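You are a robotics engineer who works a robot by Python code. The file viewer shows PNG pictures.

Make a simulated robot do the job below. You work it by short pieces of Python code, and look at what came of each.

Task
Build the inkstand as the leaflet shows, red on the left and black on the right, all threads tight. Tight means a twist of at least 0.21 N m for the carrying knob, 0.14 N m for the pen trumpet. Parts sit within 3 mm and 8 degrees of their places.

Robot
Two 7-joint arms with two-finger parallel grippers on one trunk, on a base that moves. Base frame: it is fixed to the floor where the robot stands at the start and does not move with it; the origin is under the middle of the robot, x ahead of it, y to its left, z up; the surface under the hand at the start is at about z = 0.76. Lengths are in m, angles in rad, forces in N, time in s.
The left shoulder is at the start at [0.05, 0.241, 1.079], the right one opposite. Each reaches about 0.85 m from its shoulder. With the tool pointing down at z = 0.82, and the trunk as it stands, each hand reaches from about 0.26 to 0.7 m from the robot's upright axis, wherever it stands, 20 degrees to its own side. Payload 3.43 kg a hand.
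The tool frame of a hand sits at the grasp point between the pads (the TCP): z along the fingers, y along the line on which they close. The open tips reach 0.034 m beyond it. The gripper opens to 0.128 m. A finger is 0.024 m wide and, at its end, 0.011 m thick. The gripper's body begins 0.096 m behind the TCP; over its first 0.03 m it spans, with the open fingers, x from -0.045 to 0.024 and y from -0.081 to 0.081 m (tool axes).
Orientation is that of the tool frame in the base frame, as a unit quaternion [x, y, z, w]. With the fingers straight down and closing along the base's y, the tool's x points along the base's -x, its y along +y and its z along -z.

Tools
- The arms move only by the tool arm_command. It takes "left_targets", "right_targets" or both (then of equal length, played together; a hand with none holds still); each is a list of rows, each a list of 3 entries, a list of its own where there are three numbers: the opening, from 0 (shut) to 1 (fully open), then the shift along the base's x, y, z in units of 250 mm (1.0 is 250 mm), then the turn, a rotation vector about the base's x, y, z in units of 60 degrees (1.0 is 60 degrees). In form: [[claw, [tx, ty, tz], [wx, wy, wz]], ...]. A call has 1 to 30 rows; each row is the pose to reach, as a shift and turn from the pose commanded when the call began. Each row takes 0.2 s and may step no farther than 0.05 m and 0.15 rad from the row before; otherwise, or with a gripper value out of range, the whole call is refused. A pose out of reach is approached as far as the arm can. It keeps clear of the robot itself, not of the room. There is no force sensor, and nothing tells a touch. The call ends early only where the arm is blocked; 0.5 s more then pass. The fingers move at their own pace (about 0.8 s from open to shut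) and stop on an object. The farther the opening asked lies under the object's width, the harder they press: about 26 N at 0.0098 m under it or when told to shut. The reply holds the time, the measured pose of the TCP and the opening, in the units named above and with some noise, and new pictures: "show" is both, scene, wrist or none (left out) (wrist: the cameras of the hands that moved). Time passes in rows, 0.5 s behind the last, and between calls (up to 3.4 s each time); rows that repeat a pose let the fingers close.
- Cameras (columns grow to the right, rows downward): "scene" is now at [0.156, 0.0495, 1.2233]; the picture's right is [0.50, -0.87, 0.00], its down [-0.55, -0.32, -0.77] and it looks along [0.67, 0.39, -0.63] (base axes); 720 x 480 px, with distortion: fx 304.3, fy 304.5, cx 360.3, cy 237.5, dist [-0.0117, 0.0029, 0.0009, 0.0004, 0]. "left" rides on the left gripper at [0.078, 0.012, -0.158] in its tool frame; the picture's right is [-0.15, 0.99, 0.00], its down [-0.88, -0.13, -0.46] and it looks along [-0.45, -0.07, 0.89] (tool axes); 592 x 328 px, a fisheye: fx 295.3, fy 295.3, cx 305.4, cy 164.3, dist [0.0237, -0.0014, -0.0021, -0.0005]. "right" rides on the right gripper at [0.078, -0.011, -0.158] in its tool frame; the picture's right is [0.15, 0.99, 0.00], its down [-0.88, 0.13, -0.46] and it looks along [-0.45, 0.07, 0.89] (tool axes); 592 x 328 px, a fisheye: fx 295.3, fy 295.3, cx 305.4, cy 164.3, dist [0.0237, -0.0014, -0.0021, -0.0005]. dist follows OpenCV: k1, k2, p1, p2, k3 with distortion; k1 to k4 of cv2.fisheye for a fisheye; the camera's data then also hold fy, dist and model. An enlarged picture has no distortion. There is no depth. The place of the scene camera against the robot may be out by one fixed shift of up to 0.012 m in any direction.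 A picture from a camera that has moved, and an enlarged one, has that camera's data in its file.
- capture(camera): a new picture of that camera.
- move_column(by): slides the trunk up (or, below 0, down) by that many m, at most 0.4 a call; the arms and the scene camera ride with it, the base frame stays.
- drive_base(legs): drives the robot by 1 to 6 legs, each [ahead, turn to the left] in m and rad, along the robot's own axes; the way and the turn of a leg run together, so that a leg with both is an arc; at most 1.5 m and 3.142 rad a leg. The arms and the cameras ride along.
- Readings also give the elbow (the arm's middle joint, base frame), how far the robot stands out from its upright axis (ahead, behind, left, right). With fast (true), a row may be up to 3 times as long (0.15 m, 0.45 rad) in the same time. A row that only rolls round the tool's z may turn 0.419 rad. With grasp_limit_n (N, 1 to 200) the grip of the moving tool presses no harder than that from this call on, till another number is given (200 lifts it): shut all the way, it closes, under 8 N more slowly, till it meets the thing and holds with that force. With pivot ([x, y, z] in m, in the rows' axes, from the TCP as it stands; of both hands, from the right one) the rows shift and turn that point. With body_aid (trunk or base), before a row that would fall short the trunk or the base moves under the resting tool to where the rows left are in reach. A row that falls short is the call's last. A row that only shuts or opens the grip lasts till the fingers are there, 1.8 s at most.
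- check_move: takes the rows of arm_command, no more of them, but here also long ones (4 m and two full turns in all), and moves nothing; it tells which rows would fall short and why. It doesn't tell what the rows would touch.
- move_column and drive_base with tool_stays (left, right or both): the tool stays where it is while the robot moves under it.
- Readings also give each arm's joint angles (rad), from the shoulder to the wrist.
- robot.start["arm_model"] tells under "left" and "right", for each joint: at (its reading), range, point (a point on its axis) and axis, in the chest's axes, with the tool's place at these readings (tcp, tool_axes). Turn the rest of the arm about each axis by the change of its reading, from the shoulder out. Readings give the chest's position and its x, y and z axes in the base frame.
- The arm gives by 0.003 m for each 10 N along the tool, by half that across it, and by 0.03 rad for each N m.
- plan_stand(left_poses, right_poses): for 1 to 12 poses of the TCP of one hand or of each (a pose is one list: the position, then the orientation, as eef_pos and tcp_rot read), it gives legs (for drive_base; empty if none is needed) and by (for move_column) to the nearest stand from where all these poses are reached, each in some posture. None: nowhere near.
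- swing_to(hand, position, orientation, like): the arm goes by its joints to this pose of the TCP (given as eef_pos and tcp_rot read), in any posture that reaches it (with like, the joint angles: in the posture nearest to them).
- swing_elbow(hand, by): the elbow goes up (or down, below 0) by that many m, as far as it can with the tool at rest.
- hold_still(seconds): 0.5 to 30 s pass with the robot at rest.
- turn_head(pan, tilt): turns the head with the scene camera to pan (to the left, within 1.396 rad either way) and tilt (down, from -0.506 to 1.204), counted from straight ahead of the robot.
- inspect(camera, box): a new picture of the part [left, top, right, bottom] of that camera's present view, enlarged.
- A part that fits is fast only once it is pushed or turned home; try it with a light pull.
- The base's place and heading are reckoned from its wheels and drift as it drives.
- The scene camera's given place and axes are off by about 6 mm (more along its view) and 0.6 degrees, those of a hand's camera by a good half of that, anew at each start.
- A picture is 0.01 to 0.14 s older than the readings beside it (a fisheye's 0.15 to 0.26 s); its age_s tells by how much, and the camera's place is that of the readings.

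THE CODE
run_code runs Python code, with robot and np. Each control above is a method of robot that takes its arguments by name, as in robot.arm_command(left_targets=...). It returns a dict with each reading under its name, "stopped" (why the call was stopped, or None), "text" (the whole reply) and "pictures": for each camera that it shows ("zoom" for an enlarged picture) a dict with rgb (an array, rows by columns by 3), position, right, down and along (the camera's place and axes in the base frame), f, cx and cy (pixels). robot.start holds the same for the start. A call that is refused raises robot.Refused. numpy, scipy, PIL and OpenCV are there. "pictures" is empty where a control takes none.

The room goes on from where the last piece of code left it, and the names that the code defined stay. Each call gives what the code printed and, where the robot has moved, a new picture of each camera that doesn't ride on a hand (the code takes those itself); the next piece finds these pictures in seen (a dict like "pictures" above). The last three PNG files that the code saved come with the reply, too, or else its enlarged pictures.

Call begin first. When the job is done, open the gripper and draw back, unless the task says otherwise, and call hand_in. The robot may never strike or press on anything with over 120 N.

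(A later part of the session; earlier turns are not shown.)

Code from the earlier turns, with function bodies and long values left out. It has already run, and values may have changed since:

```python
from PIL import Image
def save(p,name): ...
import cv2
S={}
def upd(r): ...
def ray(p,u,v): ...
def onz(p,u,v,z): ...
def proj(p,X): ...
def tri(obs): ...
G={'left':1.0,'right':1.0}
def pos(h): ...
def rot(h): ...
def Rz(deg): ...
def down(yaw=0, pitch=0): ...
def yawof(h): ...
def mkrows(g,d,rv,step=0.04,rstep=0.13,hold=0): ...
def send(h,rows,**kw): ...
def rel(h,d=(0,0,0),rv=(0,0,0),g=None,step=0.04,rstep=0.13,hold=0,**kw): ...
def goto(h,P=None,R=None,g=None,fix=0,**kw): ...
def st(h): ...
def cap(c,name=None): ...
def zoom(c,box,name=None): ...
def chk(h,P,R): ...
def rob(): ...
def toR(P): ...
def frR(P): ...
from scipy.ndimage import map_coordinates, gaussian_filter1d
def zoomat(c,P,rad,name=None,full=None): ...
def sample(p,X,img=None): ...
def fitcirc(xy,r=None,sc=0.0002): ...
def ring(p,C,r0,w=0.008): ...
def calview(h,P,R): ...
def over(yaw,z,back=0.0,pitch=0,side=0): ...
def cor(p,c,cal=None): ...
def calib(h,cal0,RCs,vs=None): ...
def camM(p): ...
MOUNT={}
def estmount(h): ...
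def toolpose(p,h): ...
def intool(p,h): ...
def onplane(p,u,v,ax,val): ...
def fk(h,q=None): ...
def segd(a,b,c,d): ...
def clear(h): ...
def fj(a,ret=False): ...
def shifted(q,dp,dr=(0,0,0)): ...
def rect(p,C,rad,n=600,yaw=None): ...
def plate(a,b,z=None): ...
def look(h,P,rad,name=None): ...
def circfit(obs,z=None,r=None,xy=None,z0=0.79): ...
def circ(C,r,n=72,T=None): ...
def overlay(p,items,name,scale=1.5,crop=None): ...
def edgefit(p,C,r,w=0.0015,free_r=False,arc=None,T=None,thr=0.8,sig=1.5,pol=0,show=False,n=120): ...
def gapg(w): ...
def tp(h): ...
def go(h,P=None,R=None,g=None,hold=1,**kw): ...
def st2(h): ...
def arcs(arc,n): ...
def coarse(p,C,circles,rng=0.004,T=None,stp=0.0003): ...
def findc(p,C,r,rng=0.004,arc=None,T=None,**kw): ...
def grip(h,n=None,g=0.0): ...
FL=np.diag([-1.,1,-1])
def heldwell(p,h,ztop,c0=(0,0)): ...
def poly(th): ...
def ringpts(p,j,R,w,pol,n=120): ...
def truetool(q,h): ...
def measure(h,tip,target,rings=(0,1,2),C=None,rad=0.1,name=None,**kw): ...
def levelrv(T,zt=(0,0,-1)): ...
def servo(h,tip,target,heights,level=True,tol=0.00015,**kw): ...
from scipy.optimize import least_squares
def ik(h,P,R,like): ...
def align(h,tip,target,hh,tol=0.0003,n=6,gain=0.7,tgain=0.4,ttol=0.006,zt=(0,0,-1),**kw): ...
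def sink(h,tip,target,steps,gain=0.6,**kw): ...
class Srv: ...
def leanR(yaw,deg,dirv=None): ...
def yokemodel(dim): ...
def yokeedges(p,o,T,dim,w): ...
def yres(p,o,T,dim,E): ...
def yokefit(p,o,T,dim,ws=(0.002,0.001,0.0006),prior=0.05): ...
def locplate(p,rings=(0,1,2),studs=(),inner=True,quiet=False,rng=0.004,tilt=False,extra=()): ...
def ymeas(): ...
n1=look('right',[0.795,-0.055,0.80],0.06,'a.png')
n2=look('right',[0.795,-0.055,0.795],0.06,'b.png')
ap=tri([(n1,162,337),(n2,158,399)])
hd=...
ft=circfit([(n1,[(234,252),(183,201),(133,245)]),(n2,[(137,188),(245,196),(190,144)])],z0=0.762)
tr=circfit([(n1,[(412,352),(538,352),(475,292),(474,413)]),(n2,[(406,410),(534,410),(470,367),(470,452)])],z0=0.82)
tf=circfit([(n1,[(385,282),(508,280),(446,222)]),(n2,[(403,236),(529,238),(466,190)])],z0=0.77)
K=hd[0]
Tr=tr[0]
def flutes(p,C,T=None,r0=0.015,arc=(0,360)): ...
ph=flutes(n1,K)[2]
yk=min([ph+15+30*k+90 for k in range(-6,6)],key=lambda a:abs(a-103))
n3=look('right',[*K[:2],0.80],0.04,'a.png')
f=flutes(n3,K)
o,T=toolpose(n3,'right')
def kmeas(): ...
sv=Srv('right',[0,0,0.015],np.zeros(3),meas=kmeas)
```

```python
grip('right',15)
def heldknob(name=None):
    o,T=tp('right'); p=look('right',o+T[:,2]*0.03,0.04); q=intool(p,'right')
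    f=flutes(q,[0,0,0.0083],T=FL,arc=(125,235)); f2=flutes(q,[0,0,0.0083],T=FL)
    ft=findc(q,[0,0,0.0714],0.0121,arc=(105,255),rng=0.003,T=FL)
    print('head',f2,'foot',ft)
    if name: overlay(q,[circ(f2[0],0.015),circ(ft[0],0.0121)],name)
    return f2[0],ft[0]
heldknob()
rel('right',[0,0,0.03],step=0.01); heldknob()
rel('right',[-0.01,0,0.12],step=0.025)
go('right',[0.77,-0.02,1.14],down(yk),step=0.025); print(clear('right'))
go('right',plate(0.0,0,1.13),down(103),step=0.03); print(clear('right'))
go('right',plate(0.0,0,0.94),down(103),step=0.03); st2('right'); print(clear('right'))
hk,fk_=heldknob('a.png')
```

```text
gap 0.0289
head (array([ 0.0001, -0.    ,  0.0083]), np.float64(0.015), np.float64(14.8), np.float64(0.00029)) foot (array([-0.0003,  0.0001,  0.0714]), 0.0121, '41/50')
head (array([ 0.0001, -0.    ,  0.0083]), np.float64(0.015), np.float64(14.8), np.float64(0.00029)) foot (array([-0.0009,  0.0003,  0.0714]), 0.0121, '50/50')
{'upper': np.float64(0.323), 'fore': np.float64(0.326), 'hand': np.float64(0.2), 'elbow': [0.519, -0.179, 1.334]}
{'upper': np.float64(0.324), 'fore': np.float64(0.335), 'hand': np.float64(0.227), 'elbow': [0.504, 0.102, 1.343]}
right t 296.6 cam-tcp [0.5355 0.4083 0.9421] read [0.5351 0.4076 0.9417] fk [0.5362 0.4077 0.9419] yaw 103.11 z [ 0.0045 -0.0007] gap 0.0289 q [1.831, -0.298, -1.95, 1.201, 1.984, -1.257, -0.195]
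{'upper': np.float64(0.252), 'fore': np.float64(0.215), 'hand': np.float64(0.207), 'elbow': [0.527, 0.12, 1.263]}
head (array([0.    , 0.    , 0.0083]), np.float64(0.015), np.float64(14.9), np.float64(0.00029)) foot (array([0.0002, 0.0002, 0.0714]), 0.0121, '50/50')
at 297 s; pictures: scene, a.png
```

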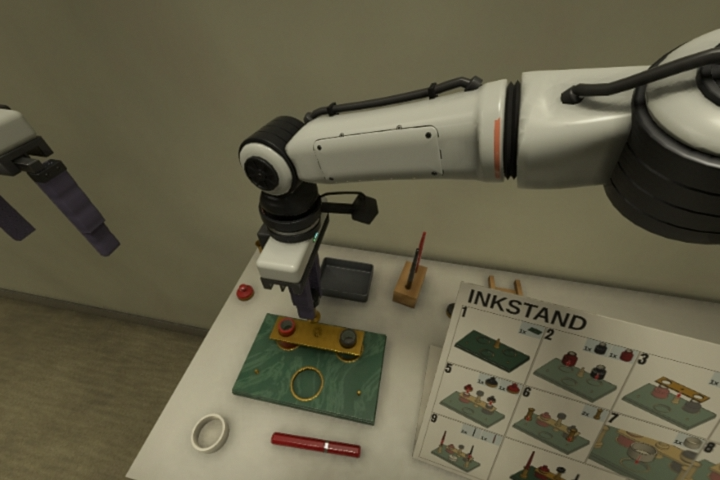

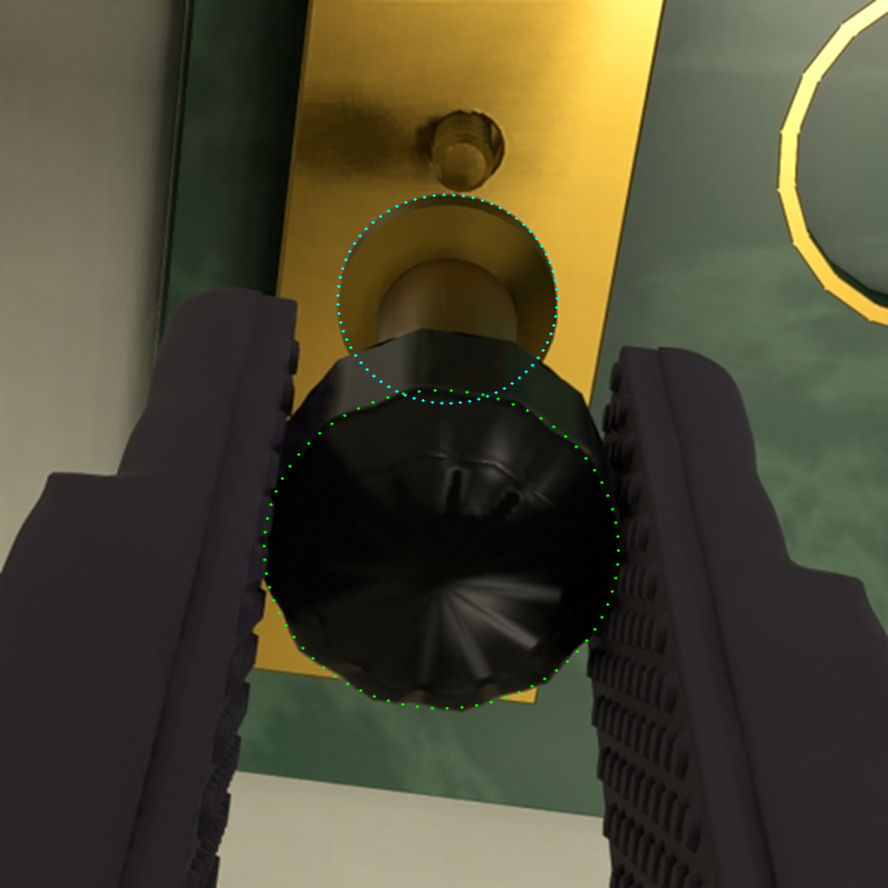

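```python
def camtotcp(h,C,R):
    Rm,t=MOUNT[h]; return np.array(C)-R.as_matrix()@t
def obspose(target,yaw,dist,zc,pitch):
    a=np.radians(yaw); C=np.array(target)-dist*np.array([np.cos(a),np.sin(a),0]); C[2]=zc
    R=down(yaw,pitch); return camtotcp('left',C,R),R
Po,Ro=obspose(plate(0,0,0.82),-45,0.33,0.88,55); print(Po,toR(Po))
chk('left',Po+[0,0,0.08],Ro)
print(ik('left',Po,Ro,np.array(S['left_joint angles'])))
print(S['left_joint angles'])
```

```text
[0.417  0.5077 0.8526] [0.3114 0.2673 0.8526]
every row is in reach
(array([ 1.778,  1.811, -2.566,  2.159,  2.426, -0.373, -1.673]), array([0.046, 0.707, 1.166]), np.float64(0.0))
[1.89, 1.506, -1.55, 1.861, 1.689, -1.888, 0.372]
at 297 s; pictures: scene
```

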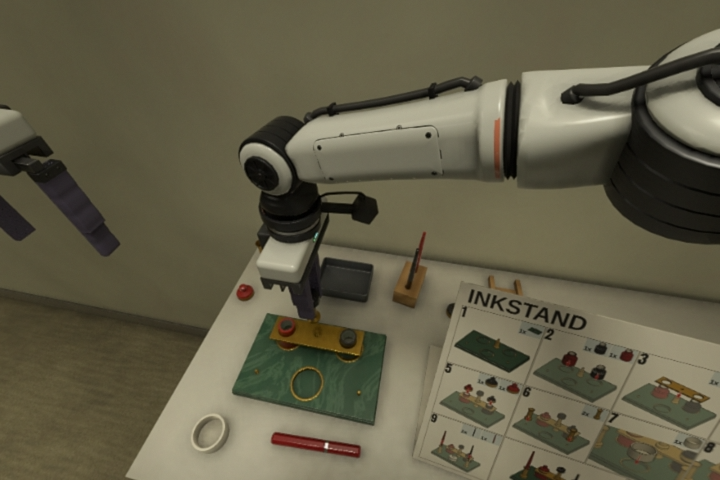

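```python
back=-Ro.as_matrix()[:,2]
go('left',Po+back*0.08+[0,0,0.05],Ro,g=1.0); st2('left')
go('left',Po,Ro,step=0.02); st2('left')
cap('left','a.png')
s1=look('left',plate(0,0,0.845),0.06,'b.png')
```

```text
left t 300.6 cam-tcp [0.3706 0.5551 0.9472] read [0.37   0.5537 0.9479] fk [0.37   0.5524 0.9466] yaw -44.83 z [ 0.579  -0.5778] gap 0.1277 q [2.004, 2.334, -2.199, 2.253, 2.037, -1.073, -1.236]
left t 302.8 cam-tcp [0.4167 0.5081 0.8516] read [0.4149 0.5072 0.8519] fk [0.4164 0.5062 0.8518] yaw -45.36 z [ 0.5759 -0.5844] gap 0.1277 q [1.775, 1.794, -2.58, 2.145, 2.489, -0.368, -1.738]
at 303 s; pictures: scene, a.png, b.png
```

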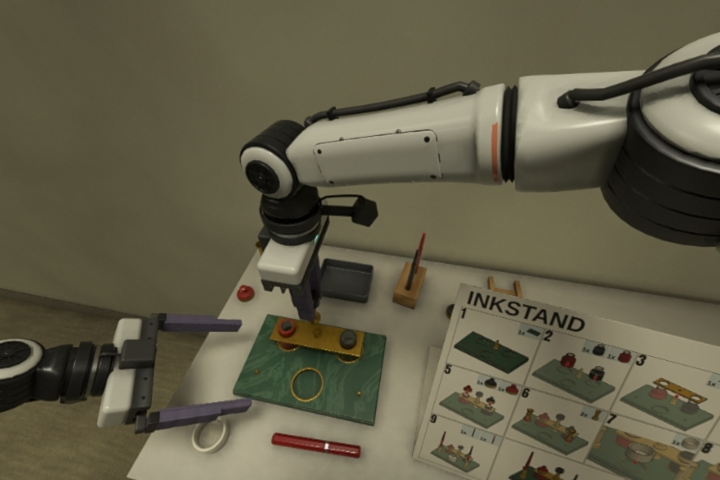

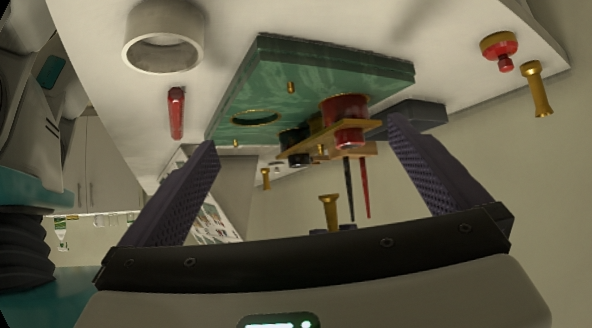

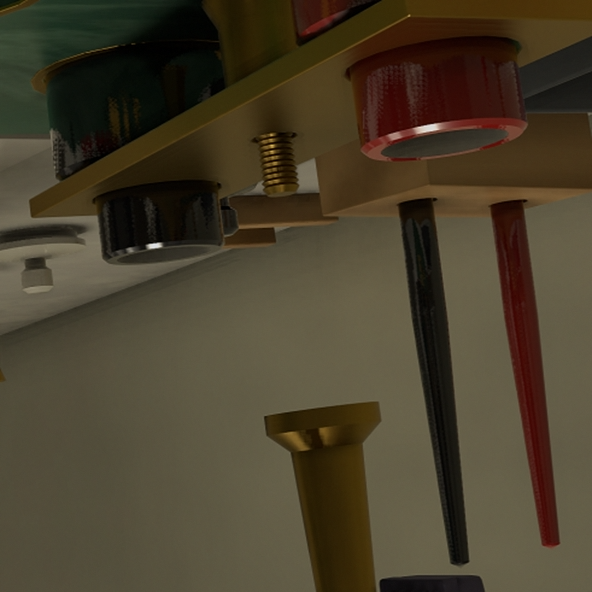

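```python
def side(C,rad=0.03,name=None,cam='left',n=600,ticks=True,p=None):
    if p is None: p=cor(zoomat(cam,C,rad*1.15),cam)
    d=np.array(C)-p['position']; d[2]=0; d/=np.linalg.norm(d); rt=np.cross(d,[0,0,1.])
    t=np.linspace(-rad,rad,n); X=np.array(C)+t[None,:,None]*rt-t[:,None,None]*np.array([0,0,1.])
    im=np.nan_to_num(sample(p,X)); im=(255*(im/255)**0.7).astype(np.uint8).copy()
    if ticks:
        for zmm in range(int(np.ceil((C[2]-rad)*1000)),int((C[2]+rad)*1000)+1):
            y=int(round((C[2]+rad-zmm/1000)/(2*rad)*(n-1))); cv2.line(im,(0,y),(16 if zmm%5==0 else 7,y),(255,255,255),1)
            if zmm%5==0: cv2.putText(im,str(zmm),(20,y+4),cv2.FONT_HERSHEY_SIMPLEX,0.4,(255,255,255),1)
        for y in range(0,n,20): cv2.line(im,(n//2,y),(n//2,y+3),(0,255,255),1)
    if name: Image.fromarray(im).save(name)
    return im
def roll(h,deg,dz=0.0,dps=18,hold=1,dxy=(0,0),**kw):
    """turn about the vertical by deg (positive: anticlockwise from above)"""
    return rel(h,[dxy[0],dxy[1],dz],[0,0,np.radians(deg)],rstep=np.radians(min(dps,8.3)),hold=hold,**kw)
roll('right',147); st2('right')
KT=np.array([0.0002,0.0001,0.0714]); STOP=plate(0,0,0.8254)
kw=dict(C=plate(-0.035,0.0,0.80),rad=0.11,rings=(0,),studs='LR')
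sv=Srv('right',KT,STOP,**kw); sv.m(); sv.to(0.02); sv.to(0.008); st2('right')
save(sv.q,'a.png'); side(plate(0,0,0.83),name='b.png');
```

```text
right t 307.5 cam-tcp [0.5354 0.4071 0.9413] read [0.5356 0.4071 0.9413] fk [0.5363 0.406  0.9409] yaw -109.56 z [-0.0028  0.0031] gap 0.0289 q [1.682, -0.253, -1.778, 1.203, 1.761, -1.389, -2.723]
locplate shift [1.21 0.46 0.77] yaw -0.11 pts [(0, 109), (0, 112)] 2 mad 0.049
tip [0.5366 0.408  0.8706] err(mm) [ -1.52    -2.73   -45.2394] tool z [-0.0026  0.0035] yaw -109.74
locplate shift [-0.04  1.22 -0.1 ] yaw 0.09 pts [(0, 95), (0, 99)] 2 mad 0.047
tip [0.5349 0.4057 0.8445] err(mm) [  0.215   -0.4876 -19.096 ] tool z [-0.0004  0.0026] yaw -109.73
locplate shift [ 1.37  0.03 -0.48] yaw -0.02 pts [(0, 97), (0, 99)] 2 mad 0.05
tip [0.5353 0.4054 0.833 ] err(mm) [-0.228  -0.1529 -7.6159] tool z [-0.0013  0.0028] yaw -109.76
right t 311.0 cam-tcp [0.5339 0.405  0.9049] read [0.5356 0.4044 0.9051] fk [0.5352 0.4047 0.9051] yaw -109.75 z [-0.0013  0.0028] gap 0.0289 q [1.634, -0.258, -1.843, 1.204, 1.737, -1.321, -2.714]
at 311 s; pictures: scene, a.png, b.png
```

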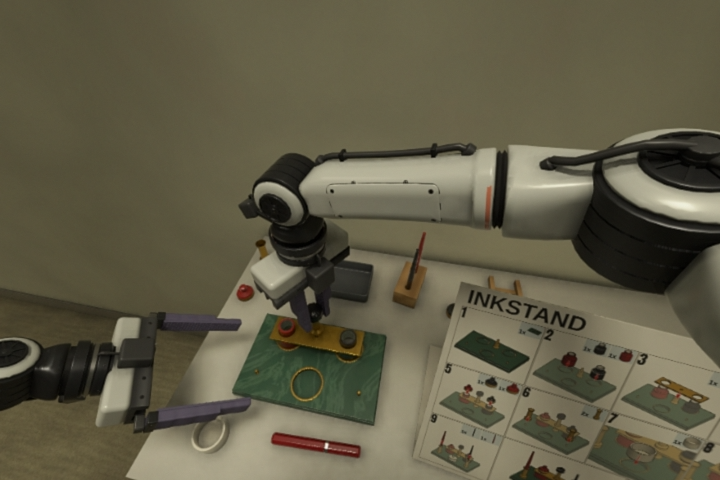

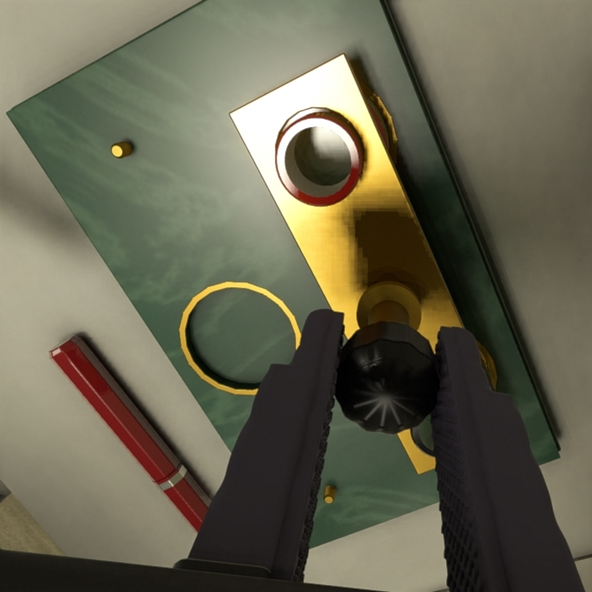

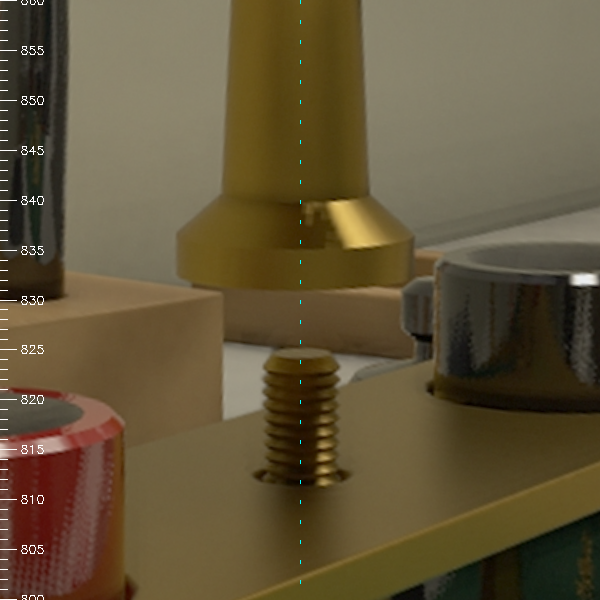

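```python
sv.target=STOP+[-0.00015,-0.00015,0]; sv.kw['quiet']=True; sv.hist=[h_+[-0.00015,-0.00015,0] for h_ in sv.hist[1:]]
sv.to(0.004); sv.to(0.001)
side(plate(0,0,0.83),name='a.png');
c=sv.sink([0.002,0.002,0.002,0.002])
side(plate(0,0,0.83),name='b.png'); heldknob()
```

```text
tip [0.5343 0.405  0.8297] err(mm) [ 0.6174  0.0603 -4.2623] tool z [-0.0023  0.0025] yaw -109.74
tip [0.5349 0.4046 0.827 ] err(mm) [ 0.0228  0.4658 -1.6181] tool z [ 0.0014 -0.0039] yaw -109.76
tip [0.5349 0.4049 0.8246] err(mm) [0.0271 0.2131 0.7913] tool z [ 0.0027 -0.0072] yaw -109.69
tip [0.535  0.4047 0.8225] err(mm) [-0.0735  0.3833  2.9477] tool z [ 0.0019 -0.0045] yaw -109.76
tip [0.5351 0.4047 0.82  ] err(mm) [-0.1199  0.3693  5.3979] tool z [ 0.0014 -0.0043] yaw -109.79
tip [0.5353 0.4046 0.8181] err(mm) [-0.2993  0.4638  7.2583] tool z [ 0.0024 -0.005 ] yaw -109.74
head (array([0.0002, 0.    , 0.0083]), np.float64(0.01491), np.float64(-14.6), np.float64(0.00029)) foot (array([ 0.0004, -0.0002,  0.0714]), 0.0121, '47/50')
at 318 s; pictures: scene, a.png, b.png
```

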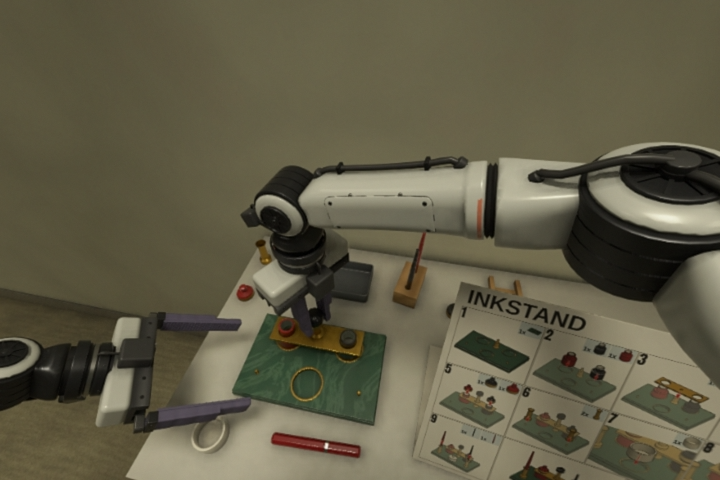

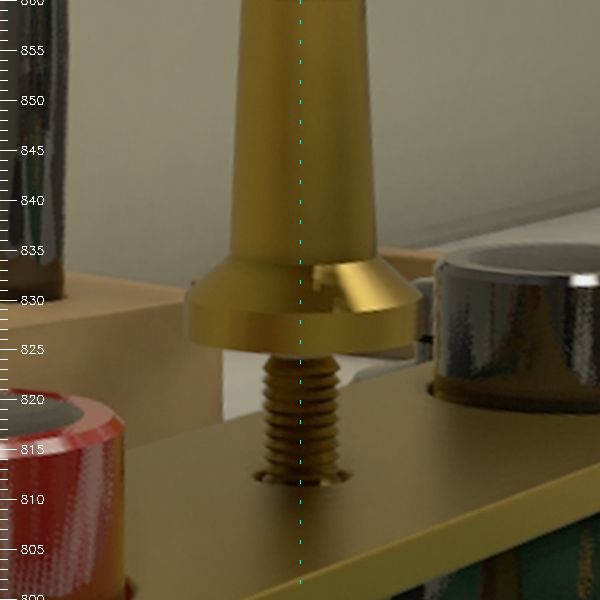

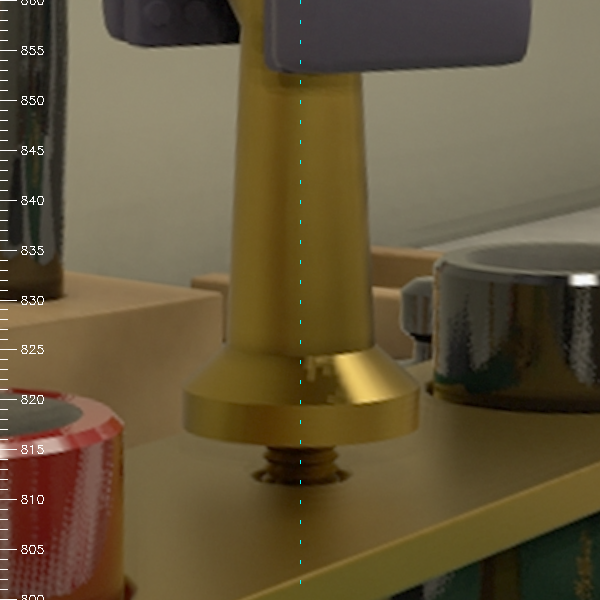

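```python
c=sv.sink([0.0015,0.0015,0.0015,0.0015])
side(plate(0,0,0.82),rad=0.02,name='b.png'); heldknob()
```

```text
tip [0.5353 0.4046 0.8181] err(mm) [-0.2932  0.4597  7.2895] tool z [ 0.0023 -0.005 ] yaw -109.74
contact
head (array([0.0002, 0.    , 0.0083]), np.float64(0.01491), np.float64(-14.6), np.float64(0.00029)) foot (array([ 0.0004, -0.0002,  0.0714]), 0.0121, '48/50')
at 319 s; pictures: scene, b.png
```

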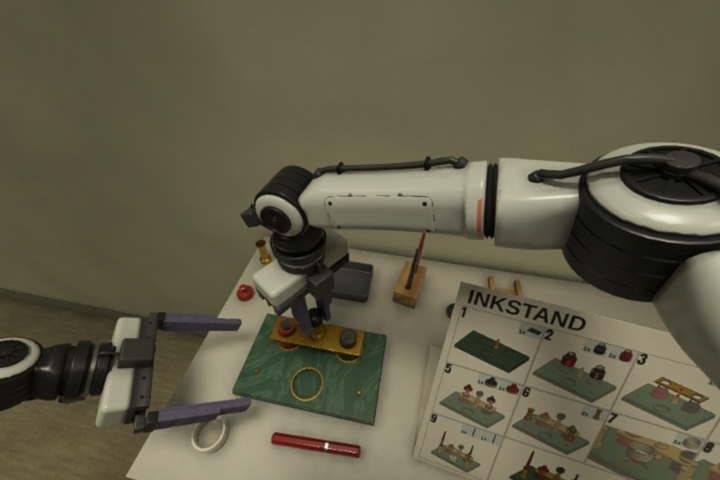

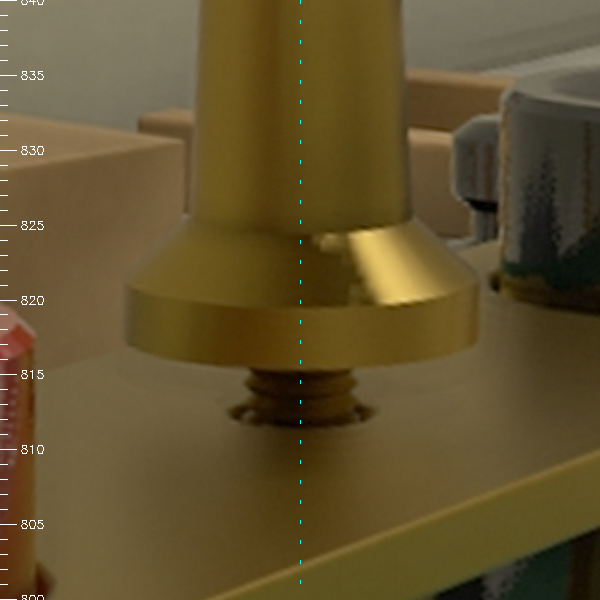

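```python
def wrap(a): return (a+180)%360-180
class Screw:
    def __init__(s,h,tip,axis,yawcmd,**kw):
        s.h=h; s.tip=np.array(tip); s.axis=np.array(axis); s.yc=yawcmd; s.zc=0.0; s.kw=kw; s.tot=0; s.log=[]
    def m(s):
        p=look(s.h,s.kw['C'],s.kw['rad']); o0,T0=toolpose(p,s.h); y0=np.degrees(np.arctan2(-T0[0,1],T0[1,1]))
        try:
            q=locplate(p,s.kw['rings'],s.kw['studs'],quiet=True,extra=s.kw.get('extra',())); o,T=truetool(q,s.h); info=q['info']; sh=(q['position']-p['position'])*1000
        except Exception as e_: o,T,info,sh,q=o0,T0,'none',np.zeros(3),p
        X=o+T@s.tip; y=np.degrees(np.arctan2(-T[0,1],T[1,1])); s.q=q; s.T=T; s.X=X; s.lag=wrap(y-s.yc); s.lag0=wrap(y0-s.yc)
        print('turned %d'%s.tot,'tip z %.4f'%X[2],'zc %.1f'%(s.zc*1000),'xy',((X-s.axis)[:2]*1000).round(1),'lag vis %.2f raw %.2f'%(s.lag,s.lag0),'tilt',T[:2,2].round(3),'gap',S[s.h+'_finger_gap'],'q7',S[s.h+'_joint angles'][6],info,sh.round(1))
        s.log.append((s.tot,X[2],s.lag,s.lag0))
    def turn(s,deg,dz=0.0,meas=True,dps=8,**k):
        r=roll(s.h,deg,dz,dps=dps,**k); s.yc+=deg; s.zc+=dz
        if G[s.h]==0: s.tot-=deg
        if 'out of reach' in r['text']: print('SHORT')
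        if meas: s.m()
sc=Screw('right',KT,STOP,-109.75,C=plate(-0.035,0.0,0.80),rad=0.115,rings=(0,),studs='LR')
sc.m(); ims=[]
for i in range(7):
    sc.turn(-45,-0.0002)
    if i in(1,3,6): ims.append(side(plate(0,0,0.82),rad=0.016,n=400))
Image.fromarray(np.hstack(ims)).save('b.png'); heldknob()
```

```text
turned 0 tip z 0.8182 zc 0.0 xy [ 0.2 -0.6] lag vis -0.00 raw 0.03 tilt [ 0.002 -0.005] gap 0.0289 q7 -2.716 ([(0, 98), (0, 101)], 2) [1.3 0.7 1.9]
turned 45 tip z 0.8179 zc -0.2 xy [-0.1 -0.8] lag vis -0.40 raw -0.25 tilt [ 0.002 -0.004] gap 0.0289 q7 -1.929 ([(0, 35), (0, 35)], 1) [ 1.  -1.1  0.7]
turned 90 tip z 0.8177 zc -0.4 xy [-0.6 -0.3] lag vis -0.37 raw -0.29 tilt [-0.001 -0.003] gap 0.0289 q7 -1.152 ([(0, 31), (0, 30)], 1) [0.5 0.2 0.5]
turned 135 tip z 0.8174 zc -0.6 xy [-0.6  0.2] lag vis -0.35 raw -0.32 tilt [-0.002 -0.001] gap 0.0289 q7 -0.375 ([(0, 120), (0, 120)], 1) [ 0.4 -0.5 -0.1]
turned 180 tip z 0.8171 zc -0.8 xy [-0.1  0.7] lag vis -0.56 raw -0.50 tilt [0.    0.004] gap 0.0289 q7 0.415 ([(0, 97), (0, 97)], 1) [-0.8 -0.2 -0.2]
turned 225 tip z 0.8171 zc -1.0 xy [0.3 0.4] lag vis -0.57 raw -0.52 tilt [0. 0.] gap 0.0288 q7 1.201 ([(0, 62), (0, 67)], 2) [-0.1  0.8  0.2]
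turned 270 tip z 0.8170 zc -1.2 xy [0.6 0.2] lag vis -0.56 raw -0.55 tilt [0.005 0.005] gap 0.0288 q7 1.993 ([(0, 66), (0, 75)], 2) [-0.8  0.3 -0.8]
turned 315 tip z 0.8170 zc -1.4 xy [ 0.8 -0.3] lag vis -0.21 raw -0.36 tilt [ 0.007 -0.   ] gap 0.0288 q7 2.775 ([(0, 101), (0, 104)], 2) [0.6 0.6 0.5]
head (array([0.0001, 0.0001, 0.0083]), np.float64(0.01488), np.float64(-13.2), np.float64(0.0003)) foot (array([0.0007, 0.0001, 0.0714]), 0.0121, '42/50')
at 335 s; pictures: scene, b.png
```

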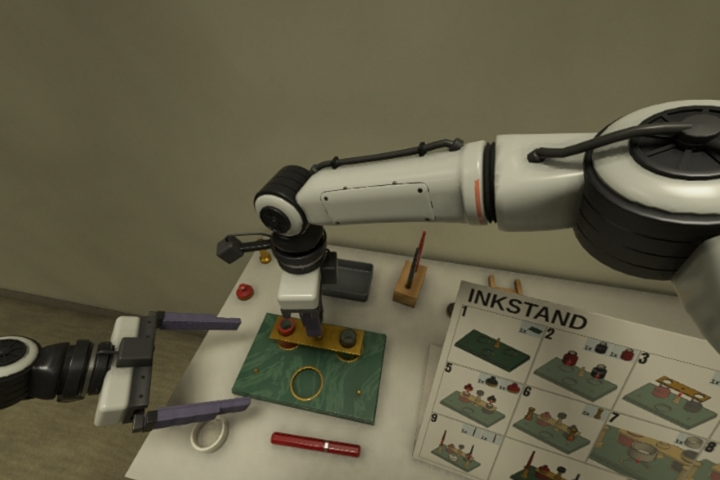

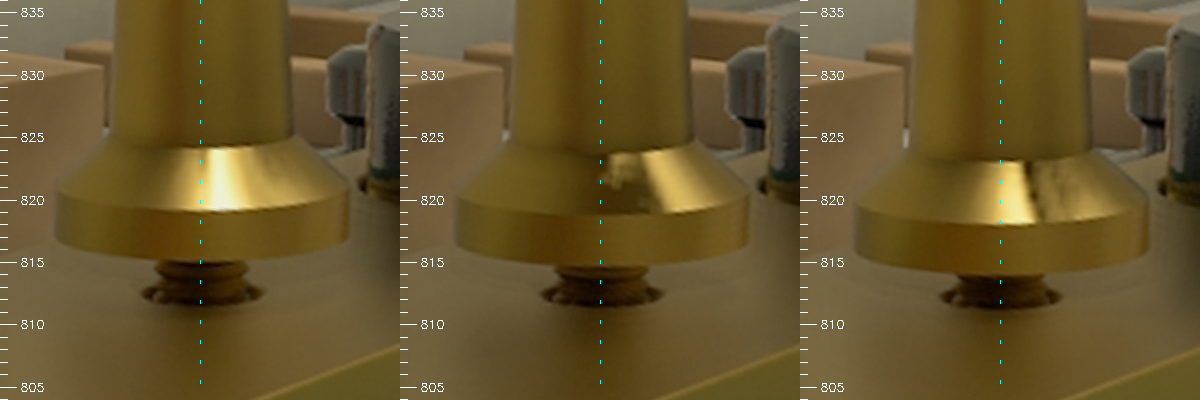

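```python
def stroke(sc,back,fwd,open_w,force,pitch=0.0015,parts=2):
    rel(sc.h,g=gapg(open_w),hold=1)
    sc.turn(back,0,meas=False); grip(sc.h,force)
    for i in range(parts): sc.turn(-fwd/parts,-pitch*fwd/parts/360)
sc.turn(0,0.0012,meas=False)
stroke(sc,300,300,0.040,12,parts=3); ims=[side(plate(0,0,0.82),rad=0.016,n=400)]
stroke(sc,300,300,0.040,12,parts=3); ims.append(side(plate(0,0,0.82),rad=0.016,n=400))
Image.fromarray(np.hstack(ims)).save('b.png'); heldknob('a.png')
```

```text
gap 0.0291
turned 415 tip z 0.8161 zc -0.6 xy [-0.3 -0.2] lag vis -0.28 raw -0.23 tilt [-0.003 -0.   ] gap 0.0291 q7 -0.702 ([(0, 69), (0, 70)], 2) [ 2.7 -0.2 -1.2]
turned 515 tip z 0.8157 zc -1.0 xy [-0.5  0.4] lag vis -0.50 raw -0.50 tilt [-0.001  0.01 ] gap 0.0287 q7 1.052 ([(0, 73), (0, 76)], 2) [-0.4 -0.1  0.3]
turned 615 tip z 0.8157 zc -1.5 xy [0.4 0.6] lag vis -0.42 raw -0.45 tilt [0.009 0.003] gap 0.0287 q7 2.786 ([(0, 98), (0, 104)], 2) [1.3 0.4 0.7]
gap 0.0286
turned 715 tip z 0.8151 zc -1.9 xy [-0.6 -0.1] lag vis -0.35 raw -0.22 tilt [ 0.001 -0.004] gap 0.0286 q7 -0.698 ([(0, 69), (0, 70)], 2) [ 0.2 -0.2 -1. ]
turned 815 tip z 0.8151 zc -2.3 xy [0.3 0.5] lag vis -0.51 raw -0.48 tilt [0.003 0.003] gap 0.0286 q7 1.052 ([(0, 69), (0, 81)], 1) [-0.5  0.   0.2]
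turned 915 tip z 0.8146 zc -2.7 xy [ 0.7 -0.2] lag vis -0.57 raw -0.59 tilt [ 0.006 -0.001] gap 0.0286 q7 2.798 ([(0, 100), (0, 104)], 2) [1.3 0.6 1.7]
head (array([-0.    ,  0.0001,  0.0083]), np.float64(0.0149), np.float64(-8.5), np.float64(0.00028)) foot (array([0.0004, 0.    , 0.0714]), 0.0121, '42/50')
at 378 s; pictures: scene, b.png, a.png
```

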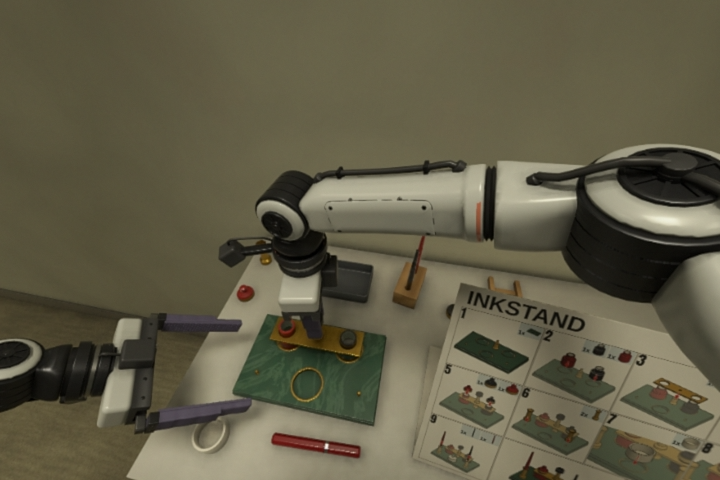

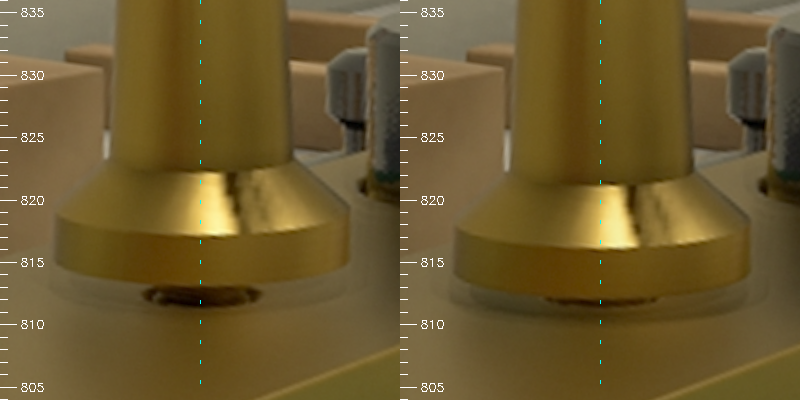

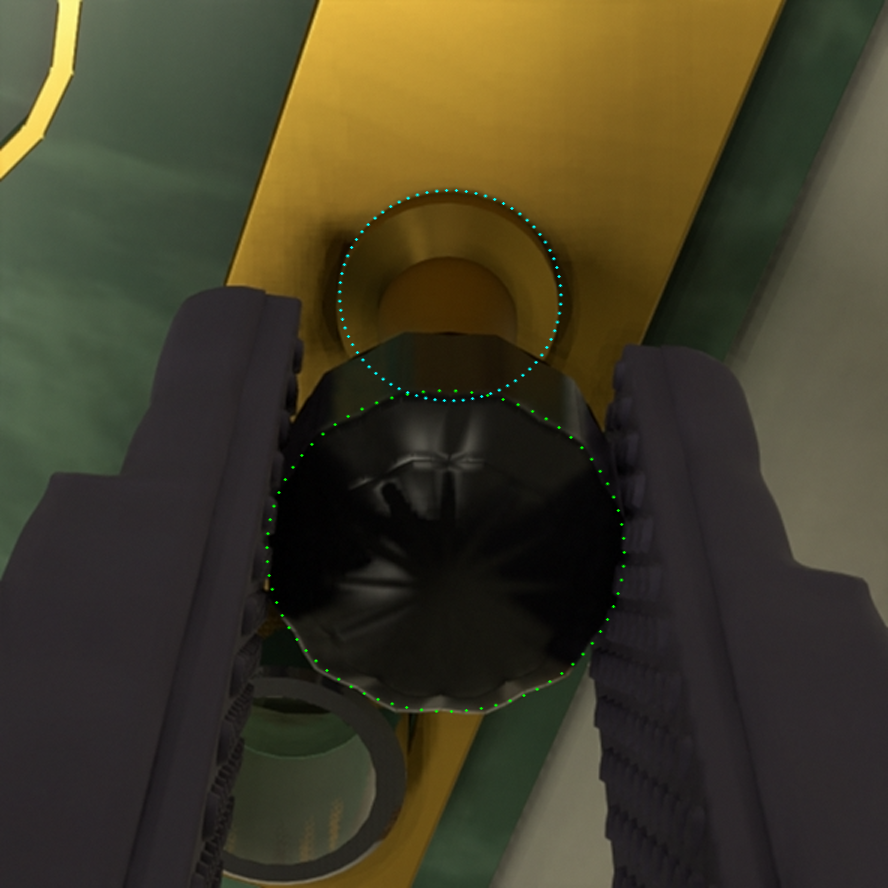

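```python
rel('right',g=gapg(0.040),hold=1); sc.turn(180,0,meas=False); sc.m(); z0=sc.X[2]; zc0=sc.zc
grip('right',6); upd(robot.hold_still(seconds=1.0))
for i in range(8):
    sc.turn(0,-0.001); print('   give mm',round((sc.X[2]-z0-(sc.zc-zc0))*1000,2))
rel('right',g=gapg(0.040),hold=1); sc.m(); print('   give mm',round((sc.X[2]-z0-(sc.zc-zc0))*1000,2))
sc.turn(0,0.008)
```

```text
turned 915 tip z 0.8147 zc -2.7 xy [-0.6 -0.9] lag vis -0.28 raw -0.32 tilt [-0.006 -0.005] gap 0.0396 q7 -0.356 ([(0, 95), (0, 101)], 1) [1.1 0.6 0.3]
gap 0.0288
turned 915 tip z 0.8146 zc -3.7 xy [-0.5 -0.3] lag vis -0.37 raw -0.40 tilt [-0.002 -0.005] gap 0.0288 q7 -0.354 ([(0, 120), (0, 120)], 1) [-0.5  0.4  1.2]
   give mm 0.82
turned 915 tip z 0.8145 zc -4.7 xy [-0.3 -0.2] lag vis -0.38 raw -0.30 tilt [-0.001 -0.003] gap 0.0288 q7 -0.353 ([(0, 120), (0, 120)], 1) [ 1.  -0.4 -0. ]
   give mm 1.72
turned 915 tip z 0.8138 zc -5.7 xy [-0.3 -0.1] lag vis -0.37 raw -0.31 tilt [-0.002 -0.   ] gap 0.029 q7 -0.353 ([(0, 120), (0, 120)], 1) [0.5 0.5 0.8]
   give mm 2.02
turned 915 tip z 0.8127 zc -6.7 xy [-0.4 -0. ] lag vis -0.41 raw -0.44 tilt [-0.002 -0.001] gap 0.0287 q7 -0.353 ([(0, 120), (0, 120)], 1) [-0.1 -0.7 -0.5]
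   give mm 1.94
turned 915 tip z 0.8118 zc -7.7 xy [-0.6  0.1] lag vis -0.42 raw -0.36 tilt [-0.001 -0.001] gap 0.0289 q7 -0.354 ([(0, 120), (0, 120)], 1) [ 0.8 -1.2  0.8]
   give mm 2.06
turned 915 tip z 0.8109 zc -8.7 xy [-0.6  0.4] lag vis -0.37 raw -0.38 tilt [-0.002 -0.002] gap 0.0289 q7 -0.354 ([(0, 120), (0, 120)], 1) [ 1.4 -1.2  0.7]
   give mm 2.11
turned 915 tip z 0.8099 zc -9.7 xy [-0.7  0.4] lag vis -0.37 raw -0.37 tilt [-0.003  0.001] gap 0.0289 q7 -0.354 ([(0, 120), (0, 120)], 1) [-0.1 -0.9 -1. ]
   give mm 2.19
turned 915 tip z 0.8091 zc -10.7 xy [-0.8  0.7] lag vis -0.34 raw -0.40 tilt [-0.001 -0.002] gap 0.029 q7 -0.356 ([(0, 120), (0, 120)], 1) [ 0.4 -0.2  0.4]
   give mm 2.39
turned 915 tip z 0.8073 zc -10.7 xy [-1.3 -0.7] lag vis -0.35 raw -0.40 tilt [-0.002 -0.002] gap 0.04 q7 -0.351 ([(0, 91), (0, 93)], 1) [-0.  -0.8  0.8]
   give mm 0.52
turned 915 tip z 0.8148 zc -2.7 xy [-0.9 -0.5] lag vis -0.37 raw -0.38 tilt [-0.002 -0.002] gap 0.04 q7 -0.349 ([(0, 101), (0, 102)], 1) [ 1.4  0.3 -0.4]
at 397 s; pictures: scene, 888_zoom.png, 892_zoom.png, 896_zoom.png
```

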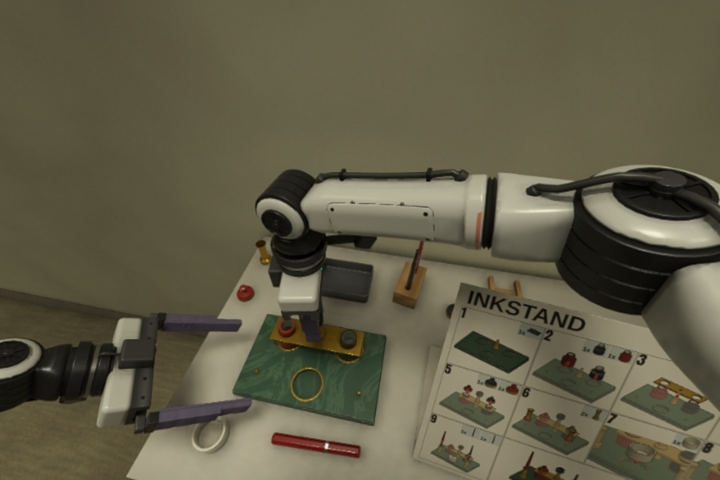

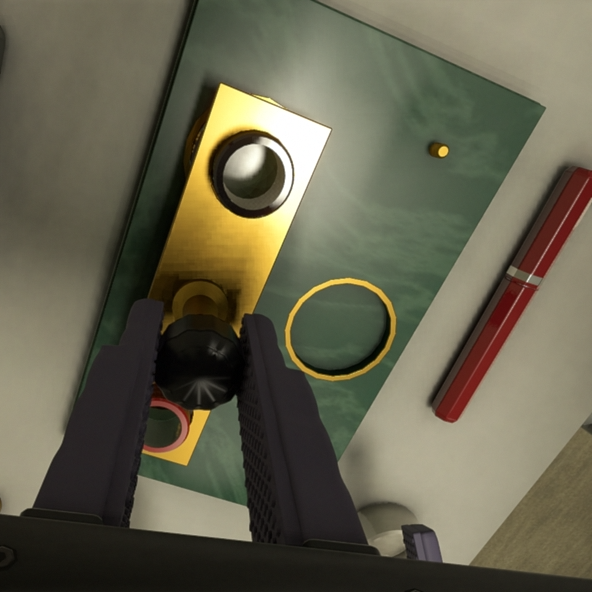

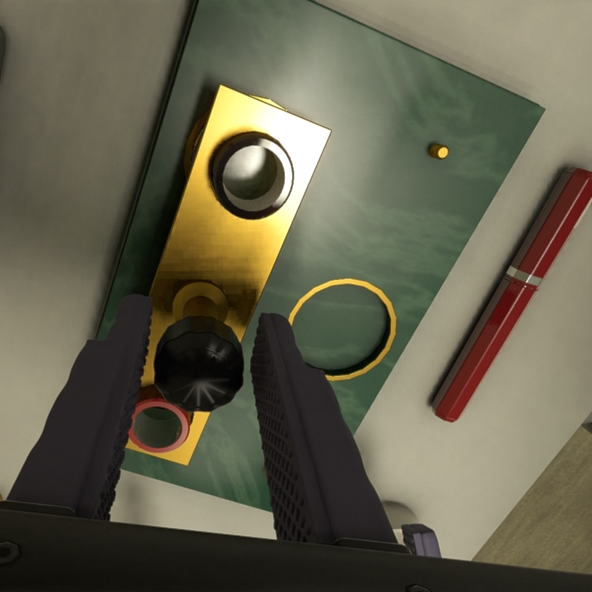

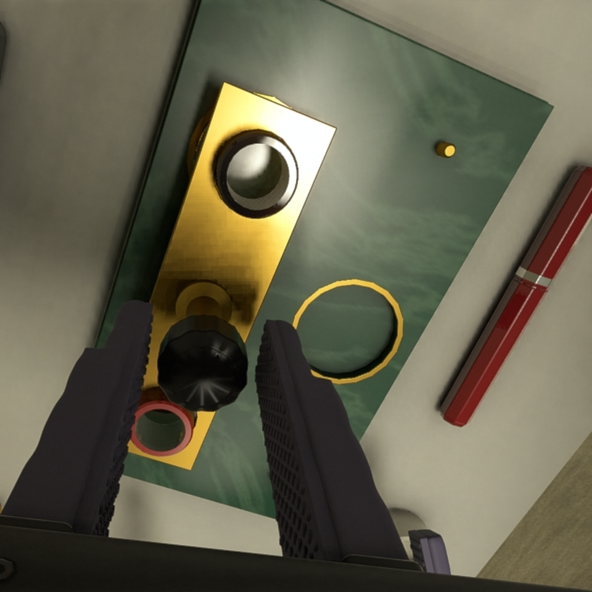

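```python
def phase():
    o,T=tp('right'); p=look('right',o+T[:,2]*0.012,0.03); q=intool(p,'right')
    c=flutes(q,[0,0,0.0083],T=FL); c=flutes(q,c[0],T=FL); print('   flute phase in hand',c[2],c[0][:2],c[1],c[3]); return c[2]
sc.turn(120,0,meas=False,dxy=(0.0005,0.0004)); grip('right',12); sc.m(); phase()
for i in range(5):
    sc.turn(-60,-0.00021); phase()
side(plate(0,0,0.82),rad=0.016,n=600,name='b.png');
```

```text
gap 0.0286
turned 915 tip z 0.8141 zc -2.7 xy [ 0.6 -0.4] lag vis -0.12 raw -0.09 tilt [ 0.007 -0.007] gap 0.0286 q7 -2.442 ([(0, 67), (0, 68)], 2) [ 1.7 -0.2  0.6]
   flute phase in hand -7.7 [-0.0006  0.0002] 0.015 0.00031
turned 975 tip z 0.8138 zc -2.9 xy [-0.1 -0.4] lag vis -0.02 raw -0.03 tilt [-0.    -0.006] gap 0.0286 q7 -1.403 ([(0, 44), (0, 44)], 2) [-1.2 -0.7  0.1]
   flute phase in hand -7.4 [-0.0006  0.0001] 0.01501 0.00029
turned 1035 tip z 0.8137 zc -3.1 xy [-0.4 -0.2] lag vis -0.26 raw -0.24 tilt [-0.003 -0.002] gap 0.0286 q7 -0.354 ([(0, 120), (0, 120)], 1) [ 0.8  0.  -1. ]
   flute phase in hand -7.6 [-0.0006  0.0001] 0.015 0.00032
turned 1095 tip z 0.8133 zc -3.3 xy [-0.4  0.3] lag vis -0.30 raw -0.33 tilt [-0.002  0.002] gap 0.0286 q7 0.695 ([(0, 79), (0, 82)], 1) [1.3 0.4 0.2]
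   flute phase in hand -7.6 [-0.0006 -0.    ] 0.01504 0.0003
turned 1155 tip z 0.8134 zc -3.5 xy [0.1 0.3] lag vis -0.50 raw -0.46 tilt [0.002 0.002] gap 0.0286 q7 1.749 ([(0, 70), (0, 68)], 2) [-0.1  0.  -0.7]
   flute phase in hand -7.4 [-0.0006  0.    ] 0.01503 0.0003
turned 1215 tip z 0.8131 zc -3.8 xy [0.3 0.3] lag vis -0.13 raw -0.12 tilt [-0.001 -0.   ] gap 0.0286 q7 2.786 ([(0, 98), (0, 101)], 2) [-0.4  1.3 -0.2]
   flute phase in hand -7.5 [-0.0006  0.0001] 0.01494 0.0003
at 418 s; pictures: scene, b.png
```

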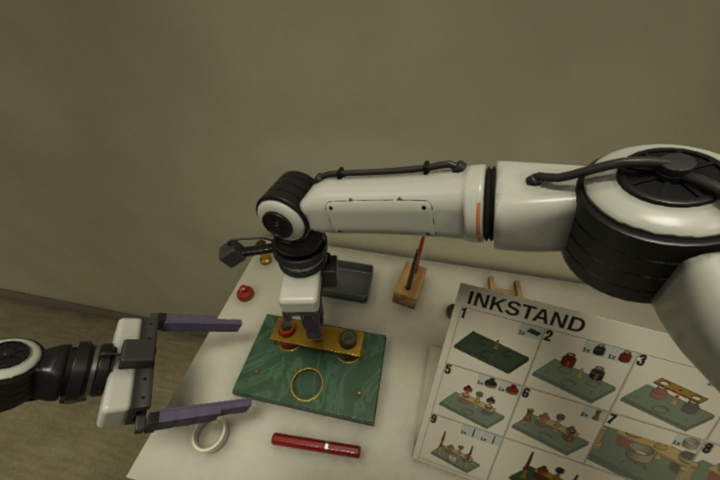

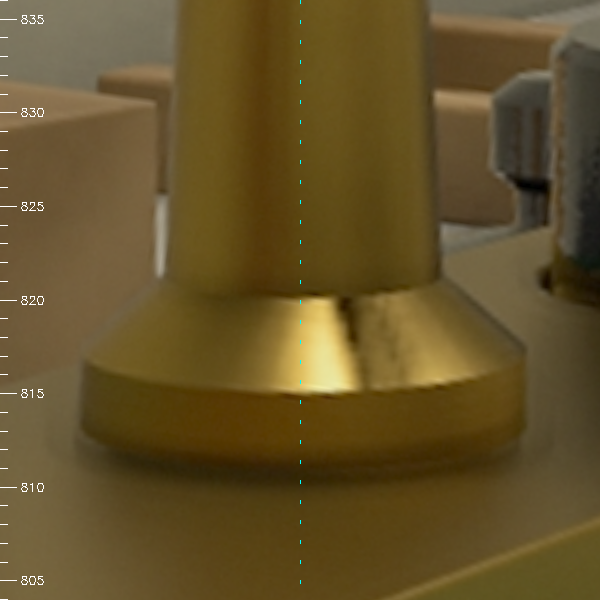

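```python
rel('right',g=gapg(0.040),hold=1); sc.turn(300,0,meas=False); grip('right',12); sc.m(); p0_=phase()
for i in range(12):
    sc.turn(-20,-0.00005); p1_=phase()
    if abs((p1_-p0_+15)%30-15)>2: break
side(plate(0,0,0.82),rad=0.016,n=600,name='b.png');
```

```text
gap 0.0286
turned 1215 tip z 0.8136 zc -3.8 xy [ 0.3 -0.7] lag vis -0.10 raw -0.13 tilt [ 0.006 -0.006] gap 0.0286 q7 -2.442 ([(0, 67), (0, 68)], 2) [ 2.1 -0.2 -0.1]
   flute phase in hand -7.4 [0.0001 0.0001] 0.01495 0.0003
turned 1235 tip z 0.8137 zc -3.8 xy [ 0.2 -0.7] lag vis -0.05 raw -0.05 tilt [ 0.003 -0.007] gap 0.0286 q7 -2.096 ([(0, 43), (0, 42)], 1) [2.2 0.3 0.4]
   flute phase in hand -7.3 [0.0001 0.0001] 0.01495 0.0003
turned 1255 tip z 0.8134 zc -3.9 xy [-0.2 -0.7] lag vis -0.44 raw -0.40 tilt [-0.001 -0.007] gap 0.0286 q7 -1.745 ([(0, 52), (0, 52)], 2) [ 1.3 -0.3 -0.1]
   flute phase in hand -7.3 [0.0001 0.0001] 0.01494 0.0003
turned 1275 tip z 0.8133 zc -3.9 xy [-0.7 -0.6] lag vis -0.17 raw -0.09 tilt [-0.001 -0.006] gap 0.0286 q7 -1.403 ([(0, 44), (0, 44)], 2) [-0.2 -0.  -1. ]
   flute phase in hand -7.2 [0.0001 0.0001] 0.01497 0.00029
turned 1295 tip z 0.8133 zc -4.0 xy [-0.7 -0.3] lag vis -0.19 raw -0.15 tilt [-0.004 -0.006] gap 0.0286 q7 -1.058 ([(0, 49), (0, 48)], 1) [ 1.4 -0.6 -0.3]
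   flute phase in hand -7.2 [0.0001 0.    ] 0.01494 0.00029
turned 1315 tip z 0.8133 zc -4.0 xy [-0.8 -0.1] lag vis -0.35 raw -0.28 tilt [-0.004 -0.001] gap 0.0286 q7 -0.707 ([(0, 69), (0, 70)], 2) [ 0.3 -0.6  1.2]
   flute phase in hand -7.0 [ 0.0001 -0.    ] 0.01497 0.0003
turned 1335 tip z 0.8132 zc -4.1 xy [-0.7  0.3] lag vis -0.12 raw -0.09 tilt [-0.007  0.002] gap 0.0286 q7 -0.36 ([(0, 120), (0, 120)], 1) [ 1.4 -0.6  0.5]
   flute phase in hand -7.4 [0.0001 0.0001] 0.01494 0.0003
turned 1355 tip z 0.8132 zc -4.1 xy [-0.3  0.3] lag vis -0.13 raw -0.19 tilt [-0.001  0.001] gap 0.0286 q7 -0.005 ([(0, 120), (0, 120)], 2) [ 0.2  0.1 -0.9]
   flute phase in hand -7.0 [0.0001 0.    ] 0.01493 0.00031
turned 1375 tip z 0.8131 zc -4.2 xy [-0.3  0.3] lag vis -0.22 raw -0.14 tilt [-0.003 -0.001] gap 0.0286 q7 0.342 ([(0, 102), (0, 109)], 2) [ 0.6  0.4 -0.3]
   flute phase in hand -7.1 [ 0.0001 -0.    ] 0.01495 0.00029
turned 1395 tip z 0.8128 zc -4.2 xy [-0.1  0.5] lag vis -0.02 raw 0.03 tilt [-0.002  0.002] gap 0.0286 q7 0.689 ([(0, 81), (0, 84)], 1) [-0.1 -0.2  0. ]
   flute phase in hand -7.2 [ 0.     -0.0001] 0.015 0.00029
turned 1415 tip z 0.8129 zc -4.2 xy [0.2 0.5] lag vis -0.24 raw -0.24 tilt [0.001 0.004] gap 0.0286 q7 1.045 ([(0, 71), (0, 77)], 1) [-0.4 -0.2 -0.3]
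   flute phase in hand -7.1 [-0. -0.] 0.01499 0.0003
turned 1435 tip z 0.8129 zc -4.3 xy [0.4 0.4] lag vis -0.26 raw -0.19 tilt [0.004 0.003] gap 0.0286 q7 1.398 ([(0, 64), (0, 66)], 2) [0.5 1.4 0.2]
   flute phase in hand -6.9 [-0.0001  0.    ] 0.01499 0.0003
turned 1455 tip z 0.8128 zc -4.3 xy [0.  0.5] lag vis -0.02 raw -0.03 tilt [0.003 0.005] gap 0.0286 q7 1.742 ([(0, 68), (0, 69)], 2) [0.3 0.1 0.4]
   flute phase in hand -5.7 [-0.0005  0.0001] 0.01503 0.0003
at 454 s; pictures: scene, b.png
```

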